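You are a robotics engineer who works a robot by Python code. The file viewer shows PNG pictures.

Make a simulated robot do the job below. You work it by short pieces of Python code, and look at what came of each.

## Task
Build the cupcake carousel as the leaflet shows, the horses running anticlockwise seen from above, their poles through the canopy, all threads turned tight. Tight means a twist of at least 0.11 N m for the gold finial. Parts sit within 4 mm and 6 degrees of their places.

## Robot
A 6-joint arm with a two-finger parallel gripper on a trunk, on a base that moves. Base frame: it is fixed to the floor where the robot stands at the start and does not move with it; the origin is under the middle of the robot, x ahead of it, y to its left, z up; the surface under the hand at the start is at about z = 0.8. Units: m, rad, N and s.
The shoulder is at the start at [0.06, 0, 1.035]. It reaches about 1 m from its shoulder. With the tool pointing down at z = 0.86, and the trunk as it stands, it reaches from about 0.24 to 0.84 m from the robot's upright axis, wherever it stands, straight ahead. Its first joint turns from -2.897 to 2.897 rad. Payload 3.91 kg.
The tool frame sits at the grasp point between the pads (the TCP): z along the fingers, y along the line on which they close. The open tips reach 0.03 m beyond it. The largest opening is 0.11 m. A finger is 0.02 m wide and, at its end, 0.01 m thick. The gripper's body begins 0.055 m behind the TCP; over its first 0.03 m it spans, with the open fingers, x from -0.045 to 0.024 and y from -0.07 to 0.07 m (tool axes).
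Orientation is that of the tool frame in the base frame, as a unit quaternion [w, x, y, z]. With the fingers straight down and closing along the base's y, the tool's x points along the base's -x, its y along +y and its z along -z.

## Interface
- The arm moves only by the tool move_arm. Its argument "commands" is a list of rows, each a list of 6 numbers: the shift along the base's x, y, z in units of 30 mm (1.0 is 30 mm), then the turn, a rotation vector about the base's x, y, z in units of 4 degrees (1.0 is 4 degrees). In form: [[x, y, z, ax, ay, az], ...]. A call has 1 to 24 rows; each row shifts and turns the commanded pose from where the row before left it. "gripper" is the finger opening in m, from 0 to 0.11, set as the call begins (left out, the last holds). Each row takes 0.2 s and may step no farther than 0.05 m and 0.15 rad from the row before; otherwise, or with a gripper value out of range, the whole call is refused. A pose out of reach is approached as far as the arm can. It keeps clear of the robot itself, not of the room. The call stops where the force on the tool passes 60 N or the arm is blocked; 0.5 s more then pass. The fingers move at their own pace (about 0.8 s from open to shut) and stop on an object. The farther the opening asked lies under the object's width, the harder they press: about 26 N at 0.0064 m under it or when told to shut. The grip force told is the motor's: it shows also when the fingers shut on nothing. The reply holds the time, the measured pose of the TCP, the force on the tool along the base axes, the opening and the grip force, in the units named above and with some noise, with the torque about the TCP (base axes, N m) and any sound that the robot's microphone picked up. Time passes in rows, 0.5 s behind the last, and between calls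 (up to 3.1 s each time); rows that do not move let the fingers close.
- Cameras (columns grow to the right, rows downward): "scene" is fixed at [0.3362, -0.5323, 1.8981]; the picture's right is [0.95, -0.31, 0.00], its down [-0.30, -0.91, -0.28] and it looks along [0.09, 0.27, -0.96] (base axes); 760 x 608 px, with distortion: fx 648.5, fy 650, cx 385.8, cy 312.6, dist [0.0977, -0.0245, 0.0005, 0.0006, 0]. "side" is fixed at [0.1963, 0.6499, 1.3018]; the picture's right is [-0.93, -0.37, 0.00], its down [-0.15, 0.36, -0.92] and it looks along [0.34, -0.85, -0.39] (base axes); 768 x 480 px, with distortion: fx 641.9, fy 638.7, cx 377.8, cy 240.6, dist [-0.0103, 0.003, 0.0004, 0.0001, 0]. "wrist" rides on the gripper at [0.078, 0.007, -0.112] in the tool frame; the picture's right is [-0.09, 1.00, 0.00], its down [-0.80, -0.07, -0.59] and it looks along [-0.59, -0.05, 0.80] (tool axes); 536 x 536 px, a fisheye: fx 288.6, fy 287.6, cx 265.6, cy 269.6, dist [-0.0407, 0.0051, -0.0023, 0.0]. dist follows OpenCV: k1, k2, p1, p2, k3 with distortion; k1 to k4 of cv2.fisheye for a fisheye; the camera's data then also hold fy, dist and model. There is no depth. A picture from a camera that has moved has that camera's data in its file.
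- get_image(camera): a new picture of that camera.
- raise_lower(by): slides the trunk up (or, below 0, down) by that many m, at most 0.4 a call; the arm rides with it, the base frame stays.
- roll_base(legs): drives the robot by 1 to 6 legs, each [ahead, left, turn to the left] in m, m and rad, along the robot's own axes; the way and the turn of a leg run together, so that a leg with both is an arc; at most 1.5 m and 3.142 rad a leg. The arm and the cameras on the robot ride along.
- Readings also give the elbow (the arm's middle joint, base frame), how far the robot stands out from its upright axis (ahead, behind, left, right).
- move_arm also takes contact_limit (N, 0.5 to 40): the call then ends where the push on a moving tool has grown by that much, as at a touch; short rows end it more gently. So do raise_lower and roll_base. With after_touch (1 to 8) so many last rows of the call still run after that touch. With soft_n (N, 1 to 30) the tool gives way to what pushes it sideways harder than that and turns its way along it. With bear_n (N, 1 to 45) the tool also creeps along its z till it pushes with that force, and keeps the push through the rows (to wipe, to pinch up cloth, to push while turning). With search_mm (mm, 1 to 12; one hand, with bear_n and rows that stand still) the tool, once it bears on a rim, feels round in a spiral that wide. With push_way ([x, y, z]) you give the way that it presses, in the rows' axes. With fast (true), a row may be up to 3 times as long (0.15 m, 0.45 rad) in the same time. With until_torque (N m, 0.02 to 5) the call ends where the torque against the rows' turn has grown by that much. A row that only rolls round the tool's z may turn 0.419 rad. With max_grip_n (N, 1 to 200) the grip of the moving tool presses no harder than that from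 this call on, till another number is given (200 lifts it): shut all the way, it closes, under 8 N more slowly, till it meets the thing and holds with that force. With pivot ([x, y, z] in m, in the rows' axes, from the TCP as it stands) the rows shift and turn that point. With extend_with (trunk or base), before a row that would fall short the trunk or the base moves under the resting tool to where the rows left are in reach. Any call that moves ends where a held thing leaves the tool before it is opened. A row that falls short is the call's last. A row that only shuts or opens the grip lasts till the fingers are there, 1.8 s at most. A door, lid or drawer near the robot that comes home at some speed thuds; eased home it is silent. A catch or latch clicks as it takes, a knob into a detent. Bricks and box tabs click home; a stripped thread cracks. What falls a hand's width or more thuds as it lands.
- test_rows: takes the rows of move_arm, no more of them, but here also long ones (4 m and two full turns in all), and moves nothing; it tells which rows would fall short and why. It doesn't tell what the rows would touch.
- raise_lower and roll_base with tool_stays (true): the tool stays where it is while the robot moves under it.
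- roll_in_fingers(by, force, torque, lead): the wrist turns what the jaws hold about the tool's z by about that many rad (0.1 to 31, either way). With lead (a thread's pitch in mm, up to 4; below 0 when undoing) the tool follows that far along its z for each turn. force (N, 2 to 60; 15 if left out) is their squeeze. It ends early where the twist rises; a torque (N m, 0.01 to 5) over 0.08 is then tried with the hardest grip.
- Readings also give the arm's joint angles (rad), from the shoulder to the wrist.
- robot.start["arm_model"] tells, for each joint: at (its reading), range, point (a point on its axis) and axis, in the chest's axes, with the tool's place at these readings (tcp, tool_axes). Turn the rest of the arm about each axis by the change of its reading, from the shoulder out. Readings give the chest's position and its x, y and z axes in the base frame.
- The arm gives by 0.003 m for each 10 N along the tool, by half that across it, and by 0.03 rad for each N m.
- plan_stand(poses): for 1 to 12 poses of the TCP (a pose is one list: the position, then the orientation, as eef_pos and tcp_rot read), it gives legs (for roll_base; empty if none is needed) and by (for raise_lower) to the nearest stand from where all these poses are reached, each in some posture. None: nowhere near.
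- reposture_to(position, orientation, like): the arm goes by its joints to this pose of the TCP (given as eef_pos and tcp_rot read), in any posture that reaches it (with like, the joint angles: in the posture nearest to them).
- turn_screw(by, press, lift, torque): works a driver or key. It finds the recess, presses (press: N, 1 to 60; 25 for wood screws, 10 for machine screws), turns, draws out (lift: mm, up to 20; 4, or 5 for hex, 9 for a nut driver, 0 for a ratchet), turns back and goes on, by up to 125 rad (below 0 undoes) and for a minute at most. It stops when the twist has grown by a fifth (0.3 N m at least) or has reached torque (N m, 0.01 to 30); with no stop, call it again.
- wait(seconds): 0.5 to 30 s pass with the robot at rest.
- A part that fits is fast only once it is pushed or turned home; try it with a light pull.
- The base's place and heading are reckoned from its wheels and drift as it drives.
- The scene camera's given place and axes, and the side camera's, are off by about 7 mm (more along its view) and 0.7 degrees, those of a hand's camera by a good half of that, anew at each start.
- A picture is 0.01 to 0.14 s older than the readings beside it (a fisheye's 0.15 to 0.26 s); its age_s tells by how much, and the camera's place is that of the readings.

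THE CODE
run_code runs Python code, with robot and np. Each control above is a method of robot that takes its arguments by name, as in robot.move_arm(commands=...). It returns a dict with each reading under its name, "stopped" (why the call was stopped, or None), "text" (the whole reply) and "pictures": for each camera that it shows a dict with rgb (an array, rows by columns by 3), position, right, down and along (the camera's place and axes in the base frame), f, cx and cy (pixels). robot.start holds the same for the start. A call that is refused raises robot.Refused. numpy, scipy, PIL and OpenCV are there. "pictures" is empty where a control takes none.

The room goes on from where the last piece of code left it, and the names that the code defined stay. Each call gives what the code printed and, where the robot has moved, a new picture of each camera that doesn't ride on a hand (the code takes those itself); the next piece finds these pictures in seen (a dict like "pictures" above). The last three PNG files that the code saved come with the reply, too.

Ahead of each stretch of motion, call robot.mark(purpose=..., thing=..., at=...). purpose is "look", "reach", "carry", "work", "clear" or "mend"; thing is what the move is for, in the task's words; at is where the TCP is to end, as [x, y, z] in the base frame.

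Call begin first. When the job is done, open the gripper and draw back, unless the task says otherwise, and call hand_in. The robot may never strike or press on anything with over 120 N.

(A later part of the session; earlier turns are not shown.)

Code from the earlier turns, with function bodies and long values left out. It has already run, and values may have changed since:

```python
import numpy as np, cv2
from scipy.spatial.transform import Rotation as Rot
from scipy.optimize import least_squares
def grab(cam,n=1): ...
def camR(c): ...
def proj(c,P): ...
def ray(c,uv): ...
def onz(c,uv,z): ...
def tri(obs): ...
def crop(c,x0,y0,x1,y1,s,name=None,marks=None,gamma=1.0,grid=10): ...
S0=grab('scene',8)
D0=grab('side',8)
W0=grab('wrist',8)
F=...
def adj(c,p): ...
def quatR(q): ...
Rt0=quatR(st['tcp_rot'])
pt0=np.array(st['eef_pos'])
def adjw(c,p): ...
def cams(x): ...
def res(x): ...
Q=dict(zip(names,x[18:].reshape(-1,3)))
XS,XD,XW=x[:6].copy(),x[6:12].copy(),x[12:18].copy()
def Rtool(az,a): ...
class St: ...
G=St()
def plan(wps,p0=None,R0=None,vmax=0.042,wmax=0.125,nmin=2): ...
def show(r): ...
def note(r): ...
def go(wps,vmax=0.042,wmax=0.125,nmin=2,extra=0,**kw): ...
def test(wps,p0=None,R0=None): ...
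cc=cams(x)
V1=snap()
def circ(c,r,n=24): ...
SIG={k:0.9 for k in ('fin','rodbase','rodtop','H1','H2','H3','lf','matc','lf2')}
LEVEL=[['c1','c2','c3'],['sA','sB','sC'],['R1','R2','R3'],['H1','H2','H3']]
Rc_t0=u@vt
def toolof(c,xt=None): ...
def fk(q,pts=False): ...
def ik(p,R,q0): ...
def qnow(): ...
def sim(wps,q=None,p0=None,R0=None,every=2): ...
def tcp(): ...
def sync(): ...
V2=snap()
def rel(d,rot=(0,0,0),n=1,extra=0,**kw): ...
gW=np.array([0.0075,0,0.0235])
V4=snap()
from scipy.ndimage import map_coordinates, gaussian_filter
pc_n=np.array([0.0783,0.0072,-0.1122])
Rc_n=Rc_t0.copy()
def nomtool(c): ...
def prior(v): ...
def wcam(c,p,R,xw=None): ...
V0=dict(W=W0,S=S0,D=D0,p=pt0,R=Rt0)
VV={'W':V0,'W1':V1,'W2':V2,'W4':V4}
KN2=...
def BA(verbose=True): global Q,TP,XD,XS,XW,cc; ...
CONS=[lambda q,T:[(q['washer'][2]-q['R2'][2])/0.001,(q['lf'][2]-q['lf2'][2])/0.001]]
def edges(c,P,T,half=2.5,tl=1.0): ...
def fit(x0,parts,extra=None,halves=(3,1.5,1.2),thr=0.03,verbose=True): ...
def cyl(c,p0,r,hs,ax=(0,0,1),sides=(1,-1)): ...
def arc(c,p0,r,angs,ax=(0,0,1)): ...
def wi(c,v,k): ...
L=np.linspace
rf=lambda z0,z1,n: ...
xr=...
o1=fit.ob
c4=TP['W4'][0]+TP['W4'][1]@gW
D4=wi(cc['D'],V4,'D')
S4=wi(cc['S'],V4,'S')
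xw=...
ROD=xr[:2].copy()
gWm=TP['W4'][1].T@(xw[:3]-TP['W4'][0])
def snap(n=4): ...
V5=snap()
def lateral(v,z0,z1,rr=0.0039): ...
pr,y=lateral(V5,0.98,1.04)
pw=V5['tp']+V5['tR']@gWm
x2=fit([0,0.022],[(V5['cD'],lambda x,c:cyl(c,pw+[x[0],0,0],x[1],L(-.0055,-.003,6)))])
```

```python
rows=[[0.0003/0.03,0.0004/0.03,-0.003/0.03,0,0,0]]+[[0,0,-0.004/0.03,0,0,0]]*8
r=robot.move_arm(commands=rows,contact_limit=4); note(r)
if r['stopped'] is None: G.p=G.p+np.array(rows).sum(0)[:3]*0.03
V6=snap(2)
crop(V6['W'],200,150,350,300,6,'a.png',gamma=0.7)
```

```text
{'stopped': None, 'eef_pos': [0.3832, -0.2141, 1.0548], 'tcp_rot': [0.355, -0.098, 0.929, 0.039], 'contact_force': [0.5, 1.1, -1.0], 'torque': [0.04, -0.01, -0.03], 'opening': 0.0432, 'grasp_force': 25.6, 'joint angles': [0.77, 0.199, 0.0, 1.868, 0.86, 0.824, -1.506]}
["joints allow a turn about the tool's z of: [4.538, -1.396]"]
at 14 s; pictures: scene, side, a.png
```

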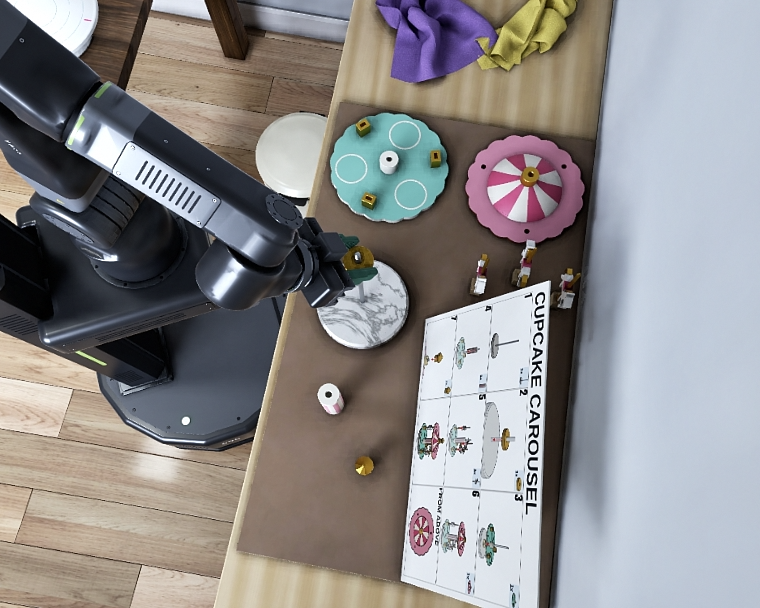

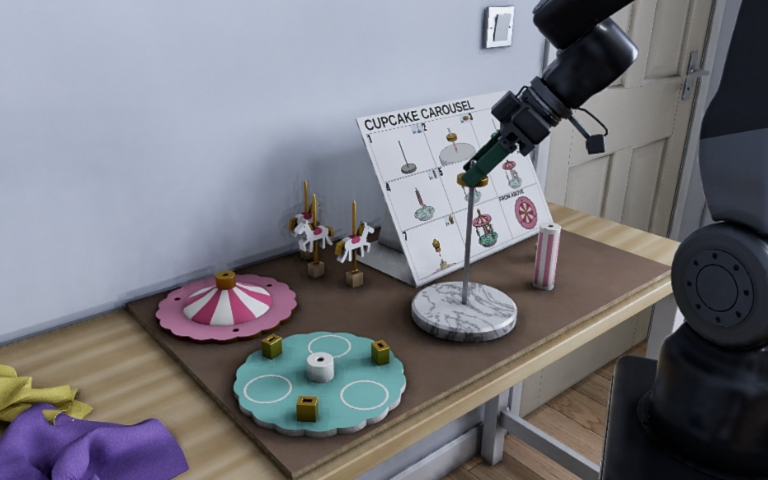

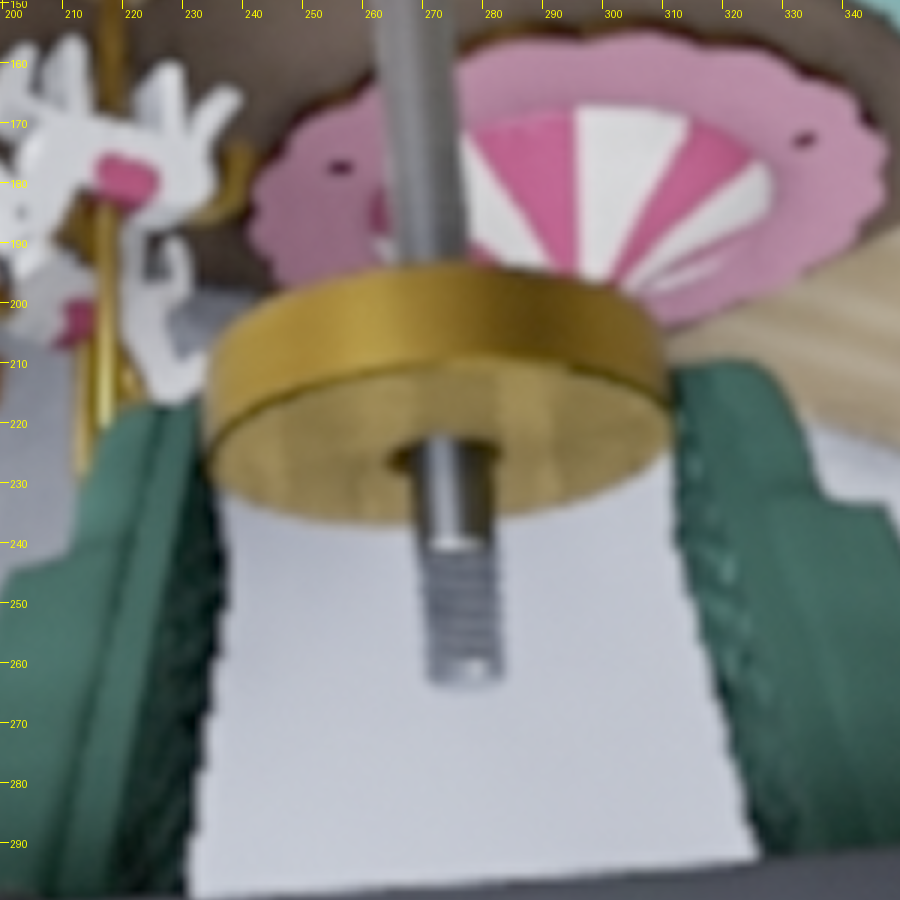

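```python
r=go([(G.p+[0.0001,0.0003,-0.186],G.R)],vmax=0.014)
def down(d,step=0.003,lim=4,dxy=(0,0),**kw):
    n=int(np.ceil(d/step-1e-6)); rows=[[0,0,-d/n/0.03,0,0,0] for _ in range(n)]; rows[0][0]=dxy[0]/0.03; rows[0][1]=dxy[1]/0.03
    r=robot.move_arm(commands=rows,contact_limit=lim,**kw); note(r)
    if r['stopped'] is None: G.p=G.p+np.array(rows).sum(0)[:3]*0.03
    else:
        G.p=np.r_[G.p[:2]+dxy,(G.mp[2]+nomtool(robot.get_image(camera='wrist')['pictures']['wrist'])[0][2])/2]
    return r
if r['stopped'] is None and np.linalg.norm(r['contact_force'])<6:
    r=down(0.009,0.002,3)
V7=snap(3)
crop(V7['W'],170,120,380,300,5,'a.png',gamma=0.7)
crop(V7['D'],400,240,530,350,8,'b.png',gamma=0.7)
print(G.p,V7['tp']+V7['tR']@gWm)
```

```text
{'stopped': None, 'eef_pos': [0.3833, -0.2157, 0.8663], 'tcp_rot': [0.356, -0.098, 0.929, 0.04], 'contact_force': [0.9, 2.6, -0.4], 'torque': [0.1, -0.02, 0.01], 'opening': 0.0432, 'grasp_force': 25.7, 'joint angles': [0.885, 0.714, 0.0, 1.95, 1.45, 0.644, -2.388]}
["joints allow a turn about the tool's z of: [5.411, -0.524]"]
err mm [-0.7 -0.7 -0.1] deg [0.25 0.09 0.14]
{'stopped': "stopped in row 3: the force on the tool changed by as much as was asked; the commanded pose now lies on the row's line, as far along as the tool got", 'eef_pos': [0.383, -0.2142, 0.8652], 'tcp_rot': [0.356, -0.099, 0.929, 0.041], 'contact_force': [1.1, 1.8, -1.8], 'torque': [0.05, 0.03, 0.06], 'opening': 0.0432, 'grasp_force': 25.5, 'joint angles': [0.887, 0.723, 0.0, 1.95, 1.459, 0.642, -2.398]}
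["joints allow a turn about the tool's z of: [5.411, -0.524]", "stopped in row 3: the force on the tool changed by as much as was asked; the commanded pose now lies on the row's line, as far along as the tool got"]
[ 0.38399223 -0.21495005  0.86431518] [ 0.39509831 -0.21141334  0.84382962]
at 18 s; pictures: scene, side, a.png, b.png
```

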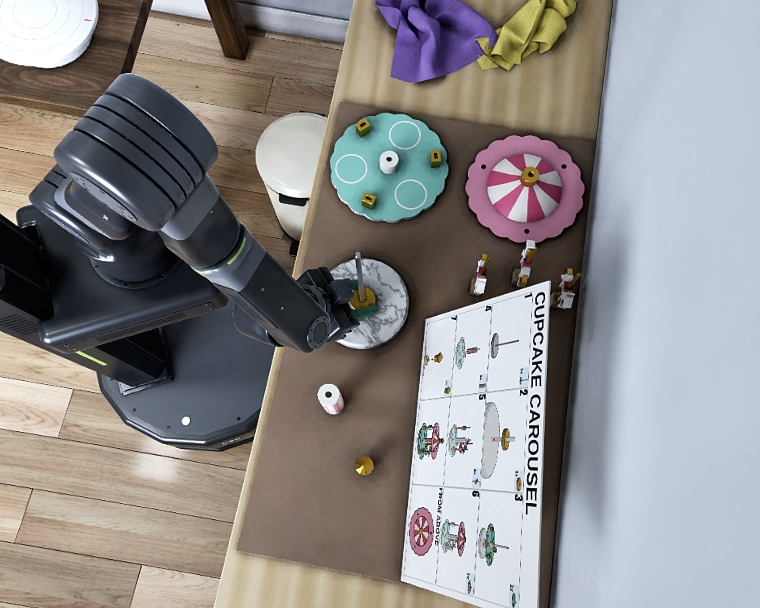

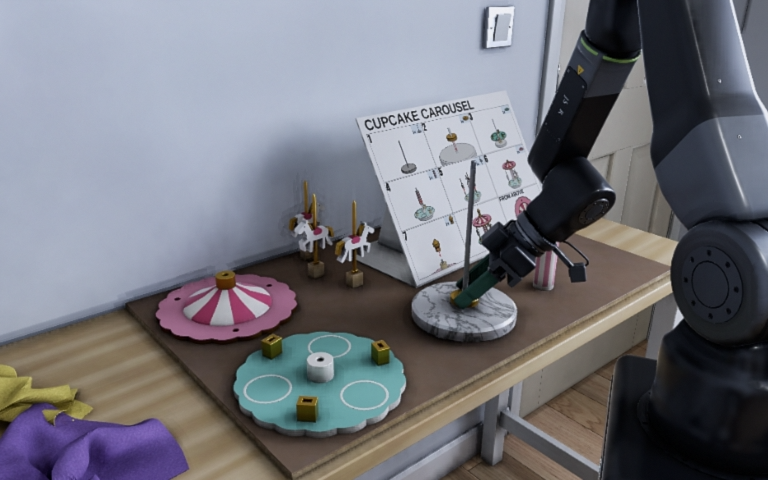

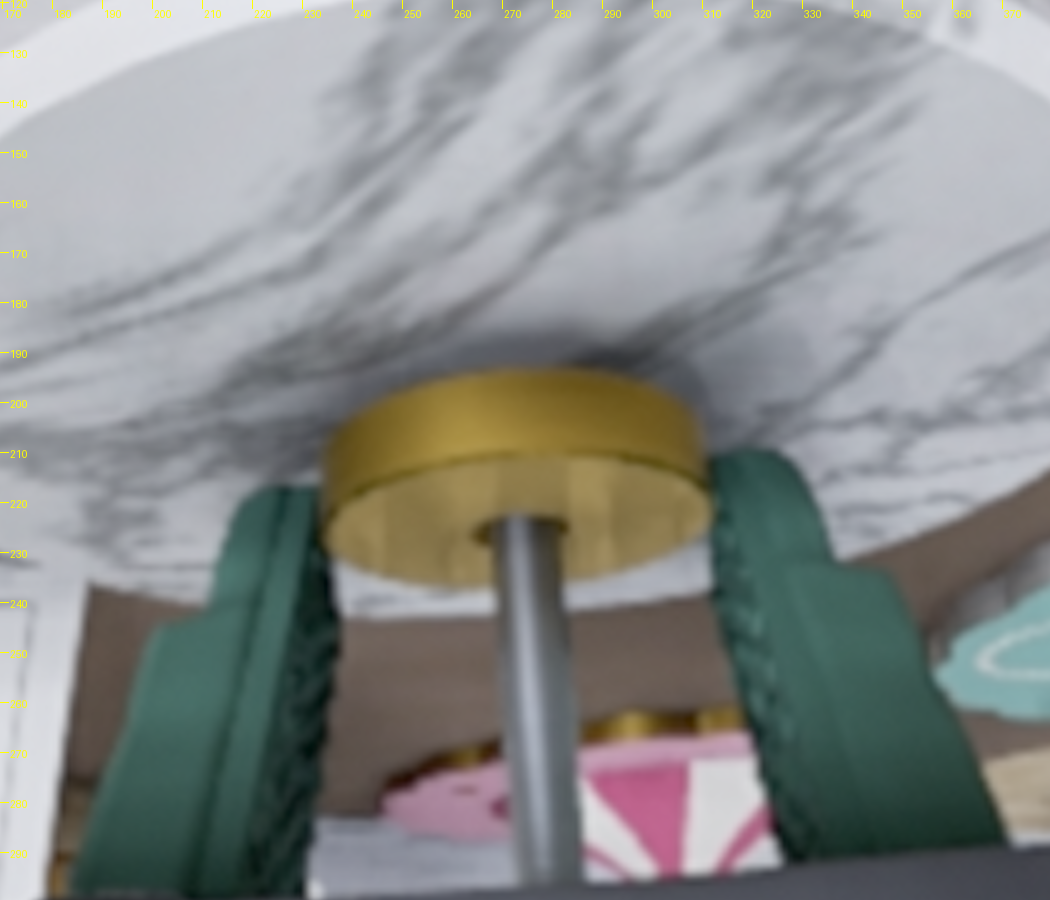

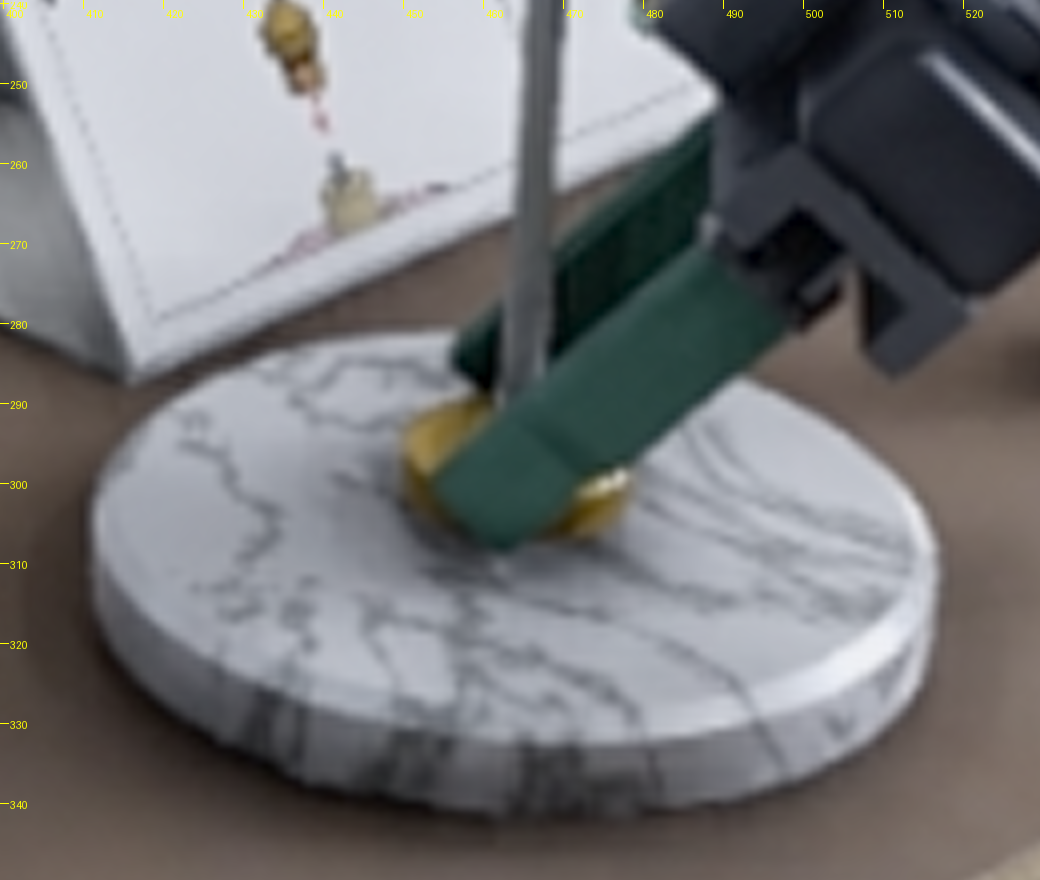

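```python
def box(x0,x1,y0,y1,z0,z1,d=0.007):
    g=[L(a,b,max(2,int(abs(b-a)/d)+1)) for a,b in((x0,x1),(y0,y1),(z0,z1))]; return np.stack(np.meshgrid(*g),-1).reshape(-1,3)
_t=L(0,2*np.pi,24,endpoint=False)
HB=np.r_[box(-.024,.024,-.07,.07,-.1,-.055),box(-.045,-.024,-.022,.022,-.09,-.055),box(.068,.105,-.015,.02,-.14,-.1),box(.03,.07,-.008,.008,-.13,-.115),
  np.array([[.04*np.cos(t),.04*np.sin(t),z] for t in _t for z in L(-.1,-.16,6)]),np.array([[.055*np.cos(t),.055*np.sin(t),z] for t in _t for z in L(-.17,-.26,8)])]
def hand(p,R,o): 
    f=box(-.01,.01,o/2,o/2+.01,-.055,.03,0.004); f=np.r_[f,box(-.01,.01,o/2+.015,o/2+.015,-.055,.012,0.004)]
    return np.r_[HB,f,f*[1,-1,1]]@R.T+p
def vcyl(c,r,z0,z1):
    def f(P):
        a=np.hypot(P[:,0]-c[0],P[:,1]-c[1])-r; b=np.maximum(z0-P[:,2],P[:,2]-z1); return np.where((a>0)&(b>0),np.hypot(a,b),np.maximum(a,b))
    return f
NN=np.array([0.8876,-0.4607,0]); TT=np.array([0.4607,0.8876,0])
def leaf(P):
    o=Q['lf']; u=Q['ltop']-o; u=u-TT*(u@TT); h=np.linalg.norm(u); u/=h; w=np.cross(u,TT); t0=max(o@TT,Q['ltop']@TT)
    a=(P-o)@u; b=P@TT-t0; c=(P-o)@w
    return np.sqrt(np.maximum(0,np.maximum(-a,a-h))**2+np.maximum(0,np.maximum(b,-0.43-b))**2+c**2)-0.003
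OB=dict(rod=vcyl(ROD,.004,.8,1.056),base=vcyl(ROD,.076,.8,.831),col=vcyl(Q['col'],.017,.8,.918),fin=vcyl(Q['fin'],.016,.8,.851),deck=vcyl(Q['hub'],.108,.8,.8165),hub=vcyl(Q['hub'],.017,.8,.841),
 canopy=vcyl(Q['chub'],.108,.8,.816),dome=vcyl(Q['chub'],.066,.8,.847),chub=vcyl(Q['chub'],.014,.8,.867),leaf=leaf,wall=lambda P:0.819-P@NN,mat=lambda P:P[:,2]-0.809)
for k in('sA','sB','sC'): OB[k]=vcyl(Q[k],.012,.8,.841)
for k in('H1','H2','H3'): OB[k]=vcyl(Q[k],.003,.8,.96); OB[k+'b']=vcyl(Q[k],.033,.86,.925)
def clear(wps,o,held=None,q=None,p0=None,R0=None,skip=(),lim=0.03):
    rows,pp,rr=plan(wps,p0,R0,vmax=0.012,wmax=0.04); q=qnow() if q is None else q; best={}; qs=[]
    for i in range(len(pp)):
        R=rr[i].as_matrix(); q,e=ik(pp[i],R,q); qs.append(np.r_[q,e]); J=fk(q,True)[2]
        sets={'hand':hand(pp[i],R,o)}
        if held is not None: sets['held']=held@R.T+pp[i]
        ax=np.cross(J[4]-J[3],[0,0,1.]); fa=J[2]+np.outer(L(0,1,20),J[4]-J[2])
        for k,f in OB.items():
            if k in skip: continue
            for s,P in sets.items():
                d=f(P).min()
                if d<best.get((s,k),(9,))[0]: best[(s,k)]=(d,i)
            d=f(fa).min()-0.1
            if d<best.get(('arm',k),(9,))[0]: best[('arm',k)]=(d,i)
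    qs=np.array(qs)
    print('rows',len(plan(wps,p0,R0)[0]),'/',len(pp),'near:',{a+'-'+b:(round(d*1000),i) for (a,b),(d,i) in best.items() if d<lim})
    print(' q min',qs.min(0).round(2),'max',qs.max(0).round(2),'end',q.round(2))
    return q
RD_=Rtool(45,42); gD=np.array([0.002,0,0.0175])
hubc=np.array([Q['hub'][0],Q['hub'][1],0.831]); pD=hubc-RD_@gD; print(pD,pD+RD_@np.array([.01,0,.03]))
p1=G.p-[0,0,0.003]
wpD=[(p1+[-0.04,-0.005,0.03],Rtool(14,42)),([0.39,-0.09,0.93],Rtool(30,42)),(pD+[-0.02,-0.02,0.055],RD_)]
q=clear(wpD,0.062,p0=p1)
q=clear([(pD,RD_)],0.062,q=q,p0=wpD[-1][0],R0=RD_)
RR2=Rtool(20,42); topD=np.r_[ROD,1.055+0.025+0.0225]-RR2@gD
heldD=(np.r_[circ([0,0,-0.0225],.108,48),circ([0,0,-0.0225],.06,30),circ([0,0,-0.0225],.03,20)]+RD_@gD)@RD_
wpD2=[(pD+[-0.005,-0.02,0.12],Rtool(42,42)),(topD+[0.08,0.16,-0.003],Rtool(35,42)),(topD,RR2)]
q=clear(wpD2,0.034,held=heldD,q=q,p0=pD,R0=RD_,skip=('hub','deck','sA','sB','sC'))
q=clear([(topD-[0,0,0.24],RR2)],0.034,held=heldD,q=q,p0=topD,R0=RR2,skip=('hub','deck','sA','sB','sC'))
```

```text
[0.51247462 0.01898606 0.8453433 ] [0.52141419 0.02792563 0.81635764]
rows 11 / 34 near: {'hand-rod': (-1, 11), 'arm-rod': (4, 29), 'hand-base': (1, 0), 'hand-mat': (23, 0)}
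 q min [ 0.23  0.46  1.84  1.23  0.63 -2.42  0.  ] max [ 0.97  0.73  2.07  1.47  0.73 -2.09  0.  ] end [ 0.23  0.65  1.84  1.28  0.64 -2.09]
rows 3 / 8 near: {'arm-rod': (9, 0), 'hand-deck': (0, 7), 'hand-hub': (14, 5), 'hand-mat': (7, 7), 'hand-sA': (30, 7), 'hand-sC': (29, 7)}
 q min [ 0.2   0.65  1.79  1.28  0.59 -2.28  0.  ] max [ 0.23  0.81  1.84  1.46  0.64 -2.09  0.  ] end [ 0.2   0.81  1.79  1.46  0.59 -2.28]
rows 14 / 46 near: {'held-rod': (23, 35), 'arm-rod': (24, 8), 'hand-mat': (7, 0), 'held-mat': (-1, 0)}
 q min [ 0.18  0.09  1.74  0.73  0.59 -2.28  0.  ] max [ 0.78  0.81  1.81  1.46  1.06 -1.26  0.  ] end [ 0.78  0.13  1.74  0.77  1.06 -1.45]
rows 8 / 23 near: {'hand-rod': (10, 12), 'held-rod': (26, 3), 'hand-base': (17, 22), 'held-base': (9, 22), 'held-leaf': (17, 22)}
 q min [ 0.78  0.13  1.74  0.77  0.71 -2.32  0.  ] max [ 0.87  0.7   1.91  1.29  1.06 -1.45  0.  ] end [ 0.87  0.7   1.91  1.29  0.71 -2.32]
at 18 s; pictures: none, as the robot has not moved
```

```python
def fwd(az): return np.array([np.cos(np.radians(az)),np.sin(np.radians(az)),0])
CORN=np.array([.01,0,.03])
pD=np.r_[Q['hub'][:2],0.8195]+0.002*fwd(45)-RD_@CORN
wpD=[(p1+[-0.035,-0.007,0.022],Rtool(12,42)),([0.34,-0.165,0.912],Rtool(18,42)),([0.405,-0.06,0.92],Rtool(30,42)),(pD+[-0.012,-0.012,0.045],RD_)]
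q=clear(wpD,0.062,p0=p1)
r=rel([0.0001,0.0003,-0.003],n=2)
robot.mark(purpose='clear',thing='gold washer',at=wpD[0][0].tolist())
r=rel([0,0,0],gripper=0.062)
V8=snap(2)
crop(V8['W'],170,120,380,300,5,'a.png',gamma=0.7)
```

```text
rows 10 / 35 near: {'hand-rod': (11, 0), 'arm-rod': (12, 30), 'hand-base': (1, 0), 'hand-hub': (29, 34), 'hand-mat': (23, 0)}
 q min [ 0.21  0.48  1.83  1.31  0.6  -2.42  0.  ] max [ 0.97  0.73  2.12  1.47  0.7  -2.1   0.  ] end [ 0.21  0.67  1.83  1.31  0.62 -2.1 ]
{'stopped': None, 'eef_pos': [0.3831, -0.2141, 0.8635], 'tcp_rot': [0.356, -0.098, 0.929, 0.04], 'contact_force': [-1.4, 3.6, 0.8], 'torque': [0.07, 0.02, 0.02], 'opening': 0.0432, 'grasp_force': 25.8, 'joint angles': [0.887, 0.726, 0.0, 1.948, 1.463, 0.642, -2.403]}
["joints allow a turn about the tool's z of: [5.411, -0.524]"]
{'stopped': None, 'eef_pos': [0.3845, -0.2142, 0.863], 'tcp_rot': [0.355, -0.098, 0.929, 0.04], 'contact_force': [-0.1, 0.1, 0.2], 'torque': [0.0, 0.03, -0.02], 'opening': 0.0624, 'grasp_force': 0.0, 'joint angles': [0.885, 0.726, 0.0, 1.948, 1.463, 0.642, -2.402]}
['mean force: [-0.47, 0.73, -0.05]', "joints allow a turn about the tool's z of: [5.411, -0.524]"]
at 20 s; pictures: scene, side, a.png
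```

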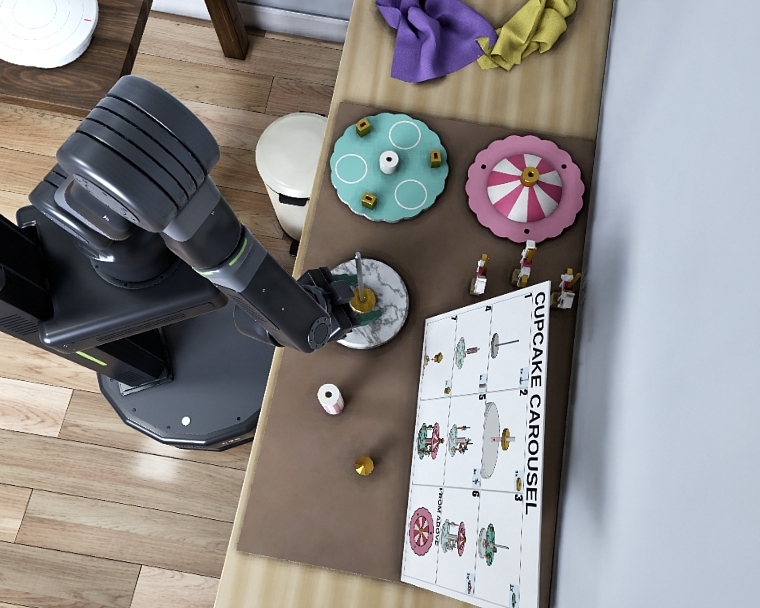

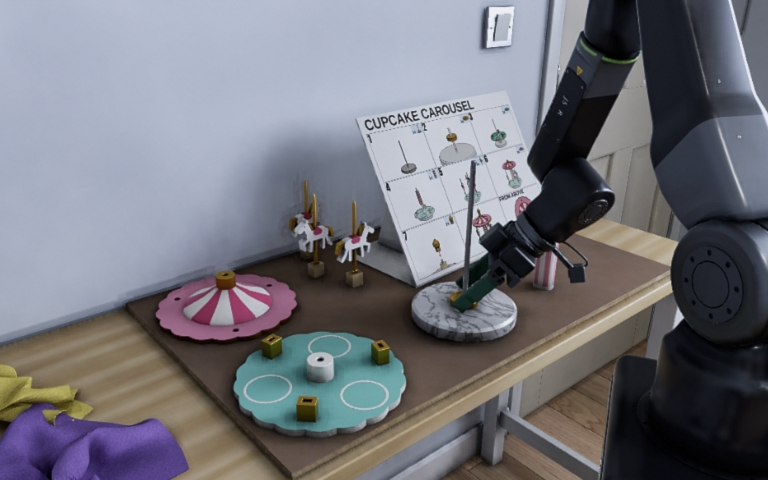

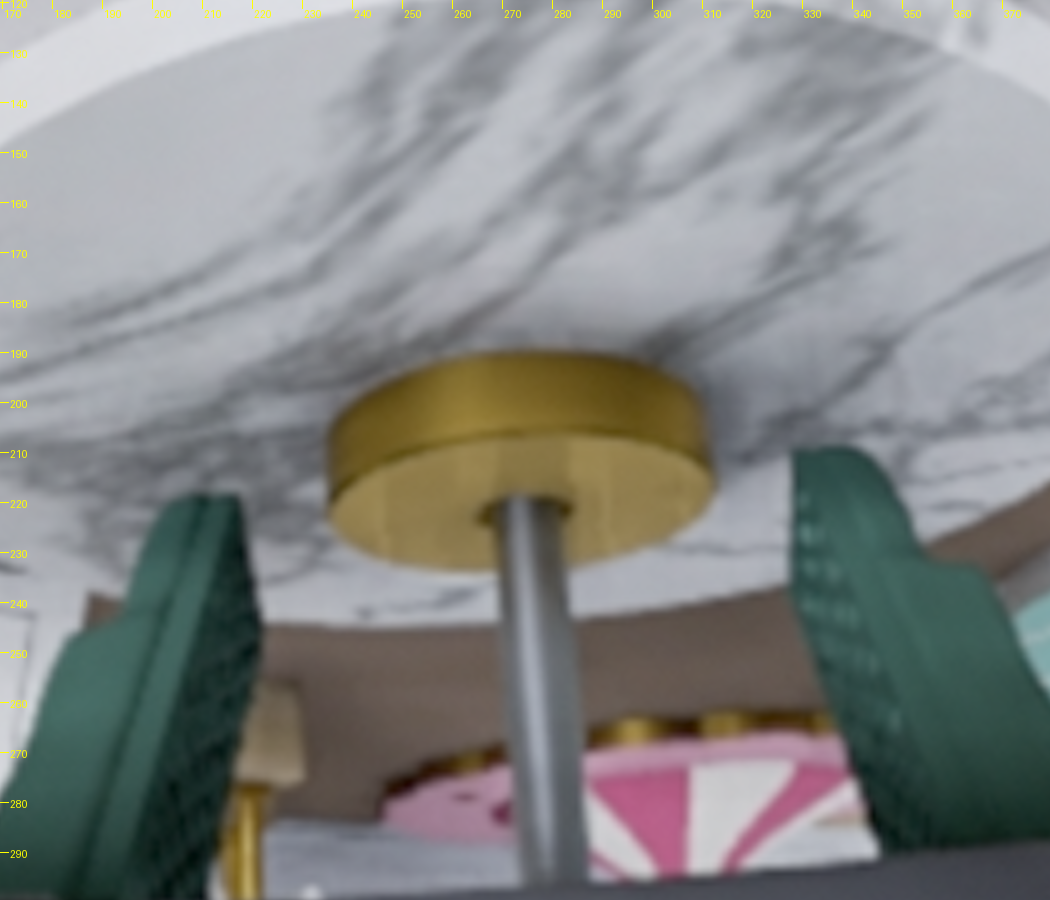

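```python
G.p[2]=0.8626
robot.mark(purpose='reach',thing='deck',at=pD.tolist())
r=go(wpD,vmax=0.032,gripper=0.056)
V9=snap()
print(V9['tp']-G.p)
crop(V9['cW'],120,40,430,300,4.2,'a.png',gamma=0.7,marks=proj(V9['cW'],np.r_[circ(Q['hub'],.017),[Q[k] for k in('hub','sA','sB','sC')]]))
```

```text
{'stopped': None, 'eef_pos': [0.5005, 0.0082, 0.8934], 'tcp_rot': [0.33, -0.355, 0.864, 0.137], 'contact_force': [0.6, -0.5, 0.4], 'torque': [-0.01, -0.02, -0.04], 'opening': 0.0562, 'grasp_force': 0.0, 'joint angles': [0.202, 0.672, 0.0, 1.829, 1.306, 0.616, -2.091]}
["joints allow a turn about the tool's z of: [5.061, -0.873]"]
err mm [ 0.3  1.5 -0.1] deg [ 0.    0.19 -0.27]
[ 0.00018818  0.00146127 -0.00029108]
at 23 s; pictures: scene, side, a.png
```

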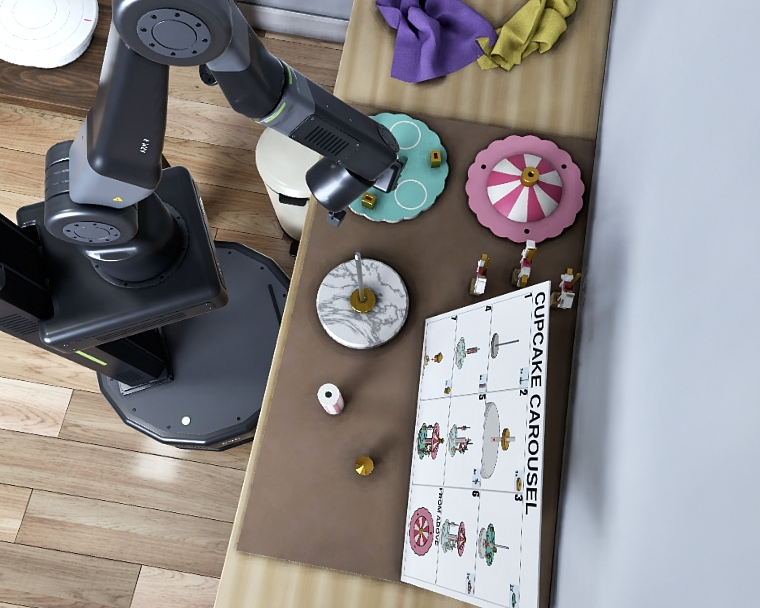

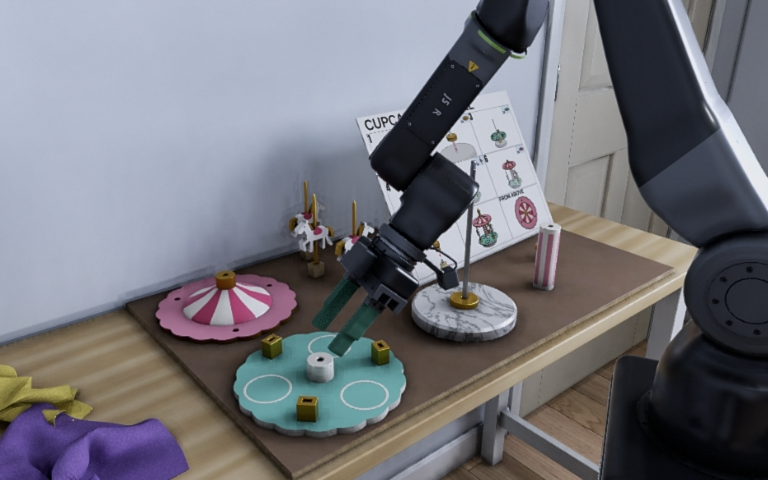

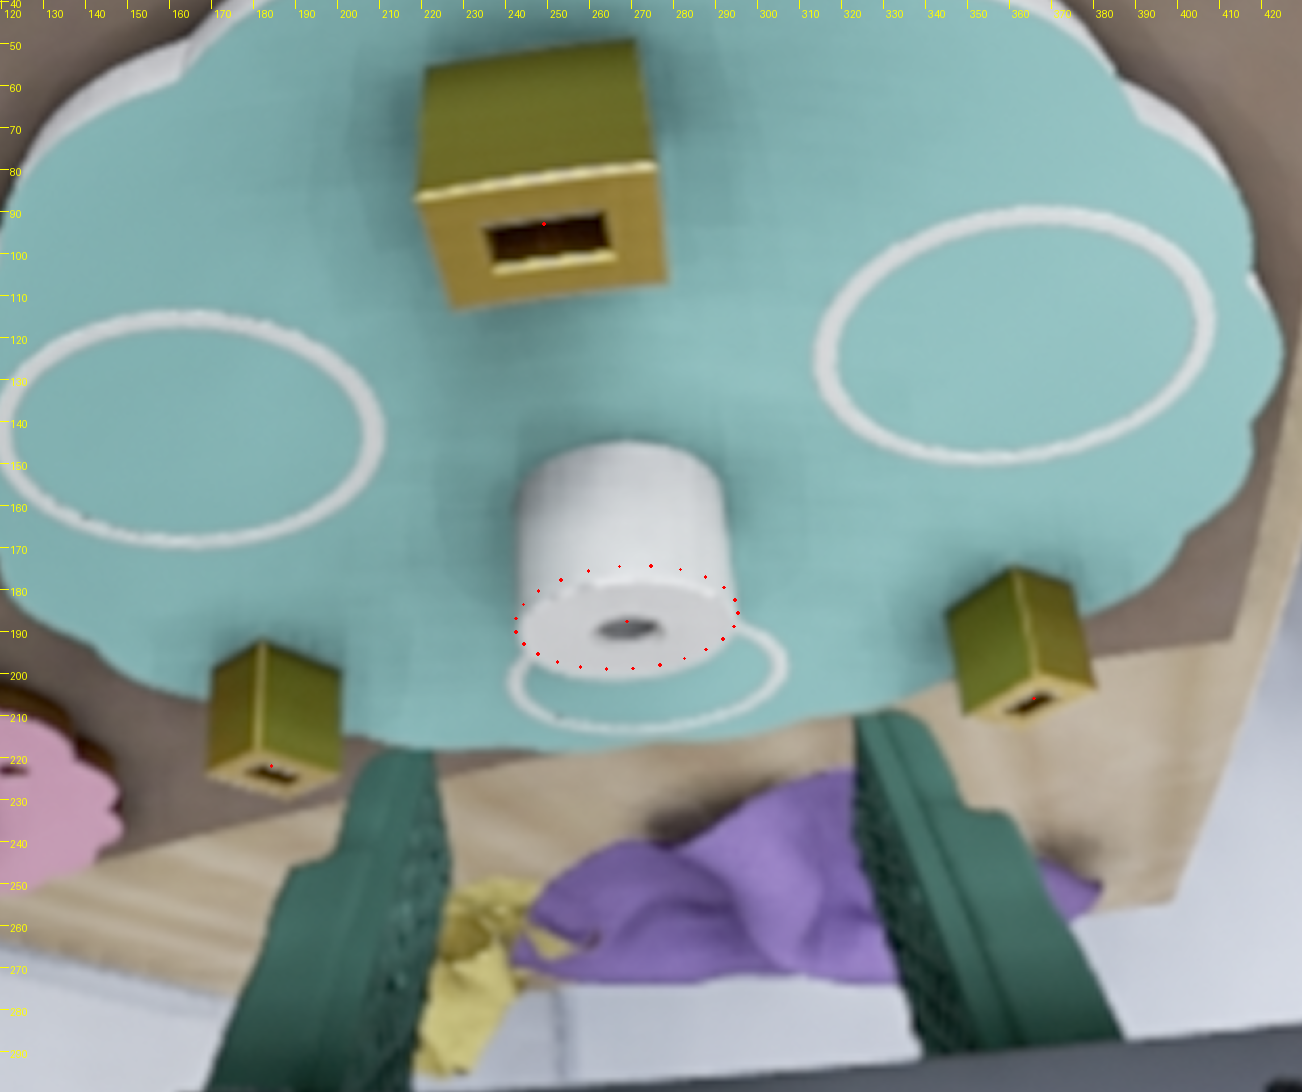

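```python
VV['W9']=V9
for k,uv in dict(hub=(269.3,189.3),sB=(250.4,97.4),sA=(184.6,224.0),sC=(365.5,206.7)).items(): F[k]['W9']=uv
def ringfit(c,P,r=0.0275):
    x=fit([P[0],P[1],r+.001,r-.001],[(c,lambda x,c:arc(c,[x[0],x[1],P[2]],x[2],L(0,350,36))),(c,lambda x,c:arc(c,[x[0],x[1],P[2]],x[3],L(0,350,36)))],halves=(1.2,1.0)); return x
BA(verbose=['hub','sA','sB','sC','rodtop','R1','washer'])
off=TP['W9'][0]-G.p; print('true-commanded',off)
# slot size
z=Q['sB'][2]; c=cc['W9']
P=onz(c,[(234.6,93.2),(264.3,89.4),(266.4,101.6),(237.2,105.0)],z); print('slot',np.linalg.norm(P-np.roll(P,1,0),axis=1))
P=onz(c,[(218.3,86.2),(276.2,78.3),(278.6,107),(227.3,113.3)],z); print('socket',np.linalg.norm(P-np.roll(P,1,0),axis=1))
crop(V9['W'],210,40,290,120,12,'a.png',gamma=0.6)
```

```text
cost 51.7
[[ -6.6   0.7   5.5 -10.6  -0.2   4. ]
 [ -1.6  -5.1  -3.2  -4.9   5.7   0.9]
 [ -4.4   2.4  -5.8   4.8   1.1  -1.8]
 [  0.6  -0.4   0.9  -1.2  -0.9  -0.1]
 [ -0.1  -0.1  -1.    0.1   0.2  -0.1]
 [  0.5   1.    0.4  -0.2  -0.3  -0.2]
 [ -0.6   0.1   0.   -0.1   1.6   1. ]
 [ -0.3  -0.5  -0.3   1.    0.4  -0.1]]
rodtop [ 0.395  -0.211   1.0548] [0.7 0.8 1. ] S[ 0.1 -0.5] D[-0.2  0.8] W[-0.4  0.1]
washer [ 0.2036 -0.4723  0.8172] [0.6 0.8 0.6] S[0.  0.3] D[0.5 0.2] W1[-0.1 -0. ] W2[0.3 0. ]
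hub [0.5202 0.0268 0.8412] [0.7 0.7 0.6] S[-0.2 -0.1] D[-0.2  0.2] W[-0.1 -0.1] W4[-0.1  0.1] W9[-0.   0.1]
sA [0.6029 0.0072 0.8409] [0.8 0.7 0.7] S[0.1 0.1] D[-0.  -0.6] W[0.2 0.1] W4[-0.  -0.1] W9[ 0.1 -0.2]
sB [ 0.4621 -0.0346  0.8411] [0.6 0.6 0.6] D[0.  0.1] W[-0.1  0.3] W4[0.5 0.2] W9[-0.  -0.2]
sC [0.4958 0.1081 0.8409] [0.7 0.8 0.6] D[0.1 0.2] W[-0.2 -0. ] W4[ 0.  -0.1] W9[-0.   0.3]
R1 [0.5684 0.0774 0.8169] [0.8 0.8 0.7] S[0. 0.] D[-0.  0.] W4[ 0. -0.]
true-commanded [-0.00011691  0.00096261 -0.00062837]
slot [0.00721892 0.01153676 0.00734781 0.01188801]
socket [0.01687665 0.02176433 0.01698147 0.02154826]
at 23 s; pictures: a.png
```

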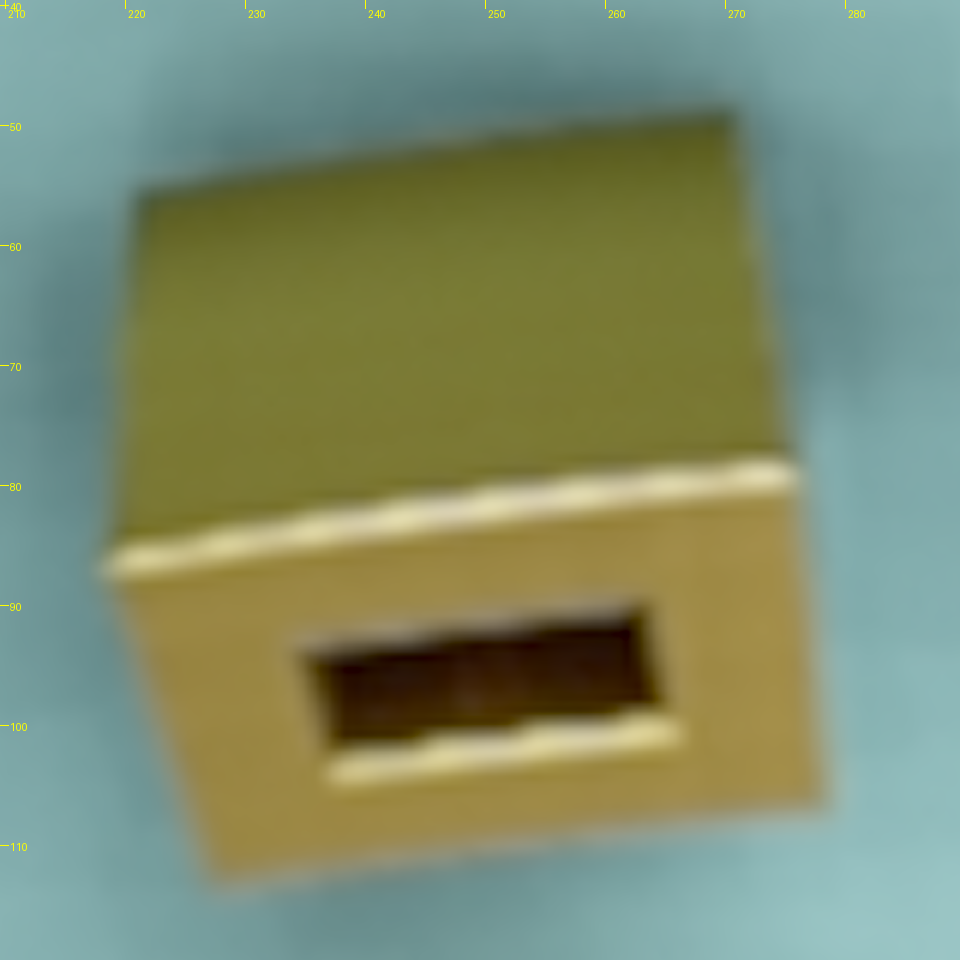

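```python
pD=np.r_[Q['hub'][:2],0.8200]+0.002*fwd(45)-RD_@CORN-off*[0.6,0.6,0.5]
r=go([(pD,RD_)],vmax=0.02)
V10=snap(3)
print('hub in tool',V10['tR'].T@(Q['hub']-V10['tp']))
if np.linalg.norm(r['contact_force'])<3:
    r=rel([0,0,0],gripper=0.0)
V11=snap(3)
crop(V10['cW'],170,150,380,300,5,'a.png',gamma=0.7)
crop(V11['cW'],170,150,380,300,5,'b.png',gamma=0.7)
crop(V11['cD'],280,320,380,400,9,'c.png',gamma=0.7)
```

```text
{'stopped': None, 'eef_pos': [0.5134, 0.0194, 0.8514], 'tcp_rot': [0.33, -0.355, 0.864, 0.137], 'contact_force': [0.2, -0.4, 0.1], 'torque': [0.01, 0.02, 0.0], 'opening': 0.0562, 'grasp_force': 0.0, 'joint angles': [0.192, 0.798, 0.0, 1.791, 1.438, 0.593, -2.243]}
["joints allow a turn about the tool's z of: [5.236, -0.698]"]
err mm [0.7 0.7 2.1] deg [ 0.    0.19 -0.27]
hub in tool [-0.00108439  0.00012427  0.0138279 ]
{'stopped': None, 'eef_pos': [0.5143, 0.0194, 0.851], 'tcp_rot': [0.331, -0.355, 0.864, 0.137], 'contact_force': [0.6, 0.4, 2.2], 'torque': [-0.02, -0.01, -0.04], 'opening': 0.0326, 'grasp_force': 26.2, 'joint angles': [0.192, 0.798, 0.0, 1.794, 1.447, 0.592, -2.251]}
['mean force: [-0.08, 0.6, 1.13]', "joints allow a turn about the tool's z of: [5.236, -0.698]"]
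at 26 s; pictures: scene, side, a.png, b.png, c.png
```

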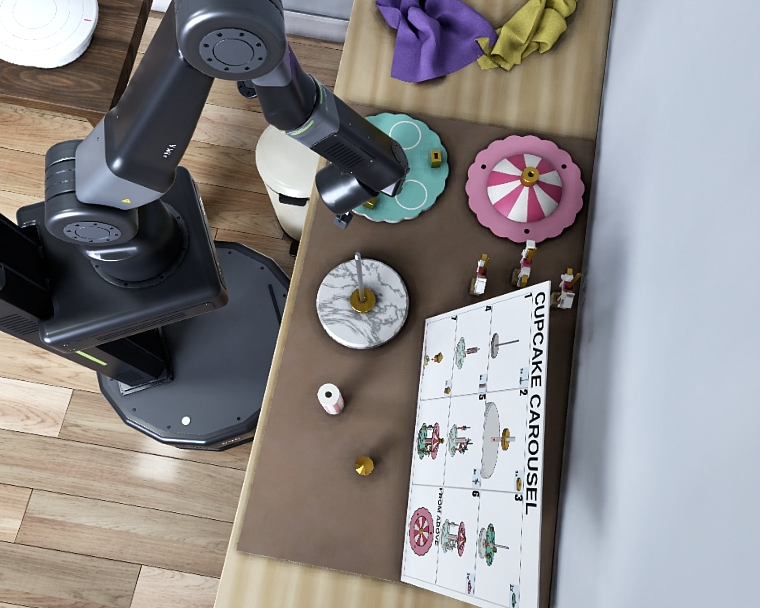

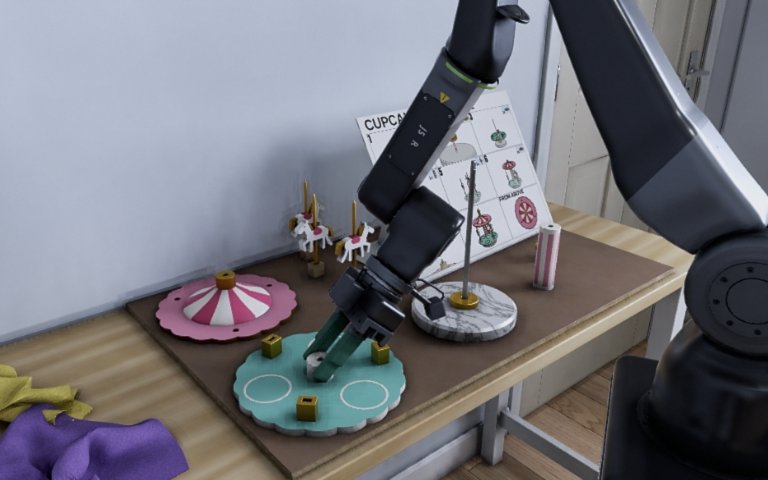

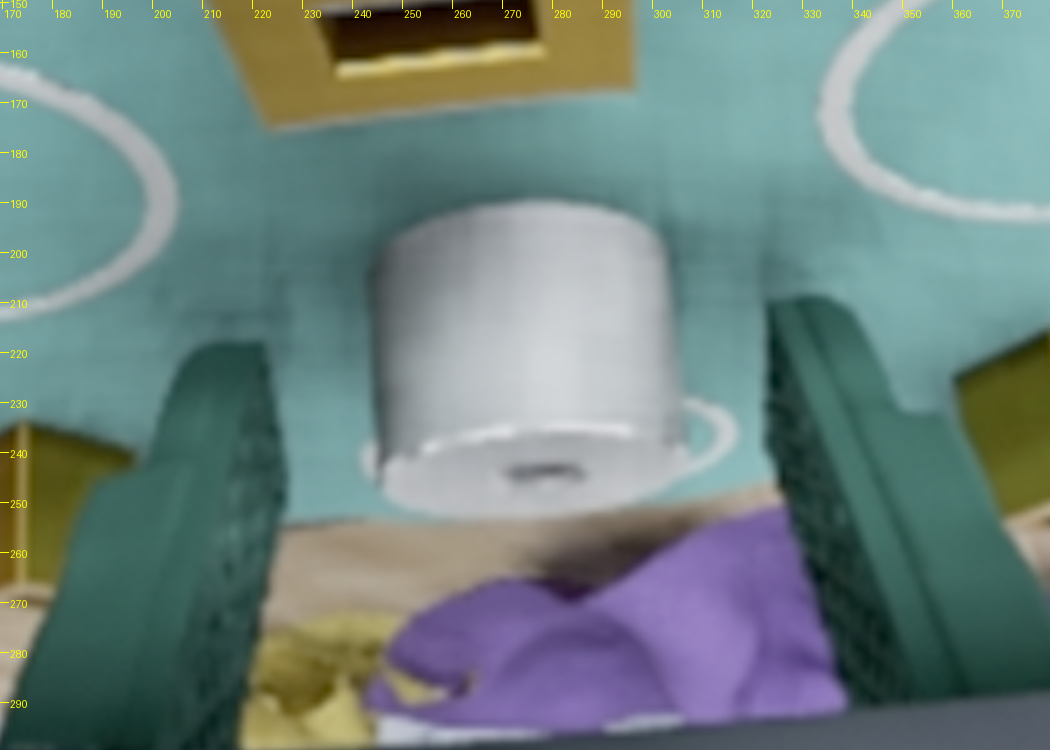

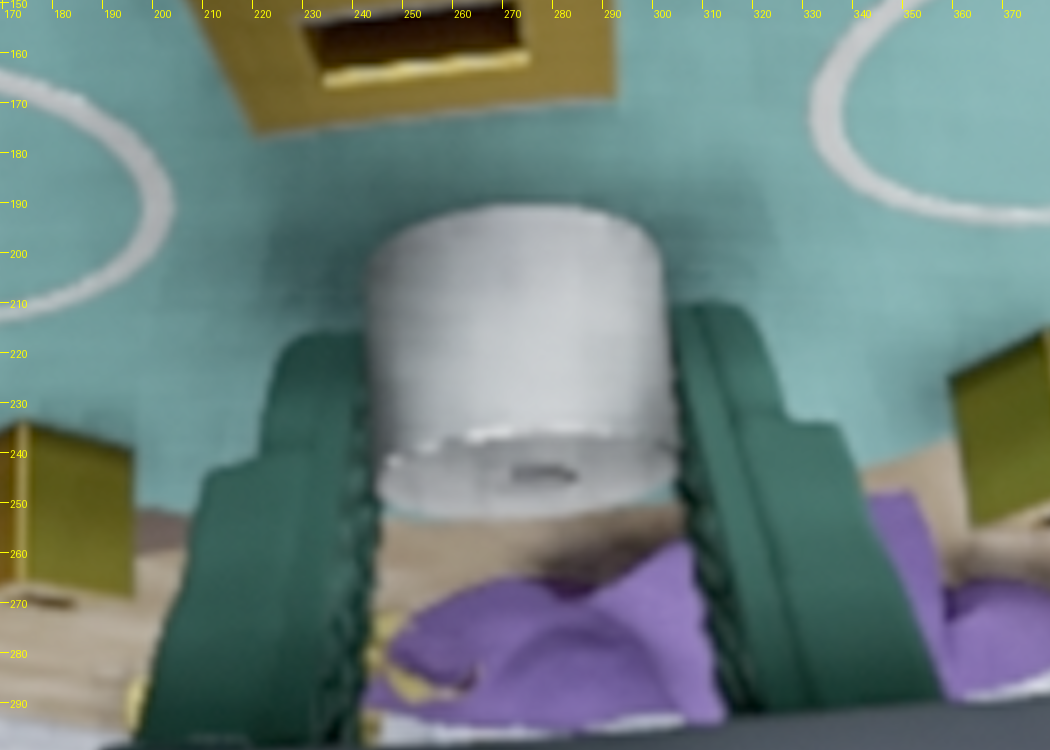

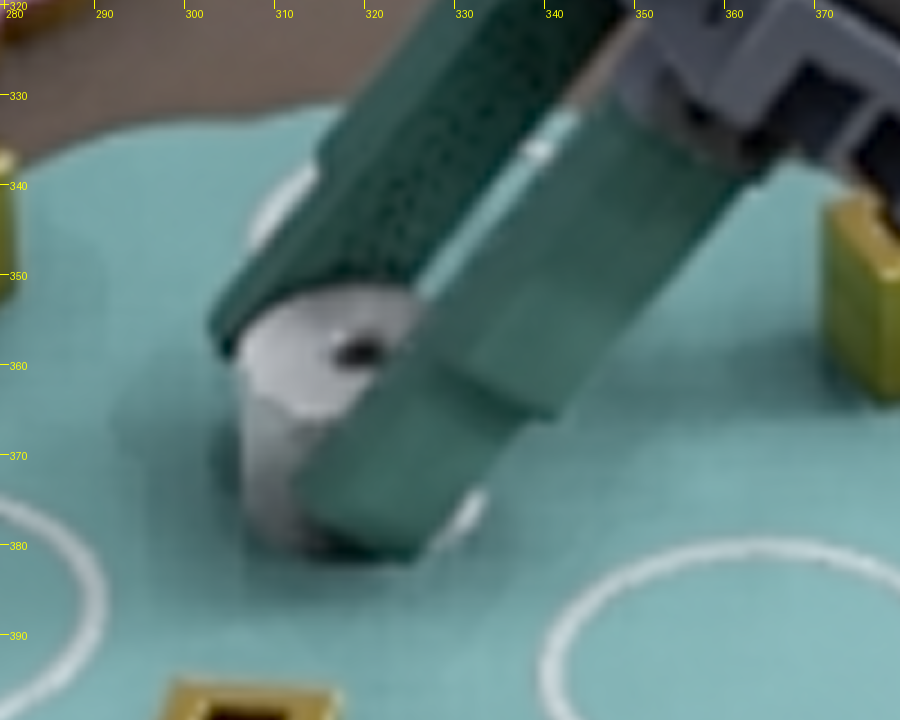

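```python
gH=np.array([-0.0012,0,0.0135])  # hub top in the tool
topD=np.r_[ROD,1.055+0.012+0.032]-RR2@gH-np.array([-0.0003,0.0003,0.0005])
heldD=(np.r_[circ([0,0,-0.032],.108,72),circ([0,0,-0.032],.085,60),circ([0,0,-0.032],.06,40),circ([0,0,-0.032],.03,20)]+RD_@gH)@RD_
wpD2=[(G.p+[-0.004,-0.012,0.12],Rtool(42,42)),(topD+[0.085,0.165,0.006],Rtool(35,42)),(topD+[0.03,0.06,0.008],Rtool(25,42)),(topD,RR2)]
q=clear(wpD2,0.034,held=heldD,skip=('hub','deck','sA','sB','sC'))
robot.mark(purpose='carry',thing='deck',at=(np.r_[ROD,0.840+0.032]-RR2@gH).tolist())
r=go(wpD2,vmax=0.035,extra=2)
V12=snap()
crop(V12['cW'],0,40,536,320,2.6,'a.png',gamma=0.7,grid=20)
crop(V12['cD'],380,90,570,220,7,'b.png',gamma=0.7)
crop(V12['cS'],270,150,450,330,6.5,'c.png',gamma=0.7)
```

```text
rows 14 / 45 near: {'hand-rod': (26, 44), 'held-rod': (15, 41), 'arm-rod': (29, 7), 'hand-mat': (11, 0), 'held-mat': (-1, 0)}
 q min [ 0.15  0.1   1.75  0.73  0.59 -2.26  0.  ] max [ 0.78  0.8   1.81  1.45  1.04 -1.24  0.  ] end [ 0.78  0.15  1.75  0.78  1.04 -1.48]
{'stopped': None, 'eef_pos': [0.3865, -0.2143, 1.1088], 'tcp_rot': [0.351, -0.162, 0.92, 0.061], 'contact_force': [-0.2, -0.6, -2.6], 'torque': [-0.01, 0.03, -0.03], 'opening': 0.0326, 'grasp_force': 26.3, 'joint angles': [0.778, 0.147, 0.0, 1.752, 0.775, 1.033, -1.468]}
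['mean force: [-0.19, 0.04, -2.76]', "joints allow a turn about the tool's z of: [4.363, -1.396]"]
err mm [0.9 0.5 1.1] deg [-0.17  0.21 -0.06]
at 31 s; pictures: scene, side, a.png, b.png, c.png
```

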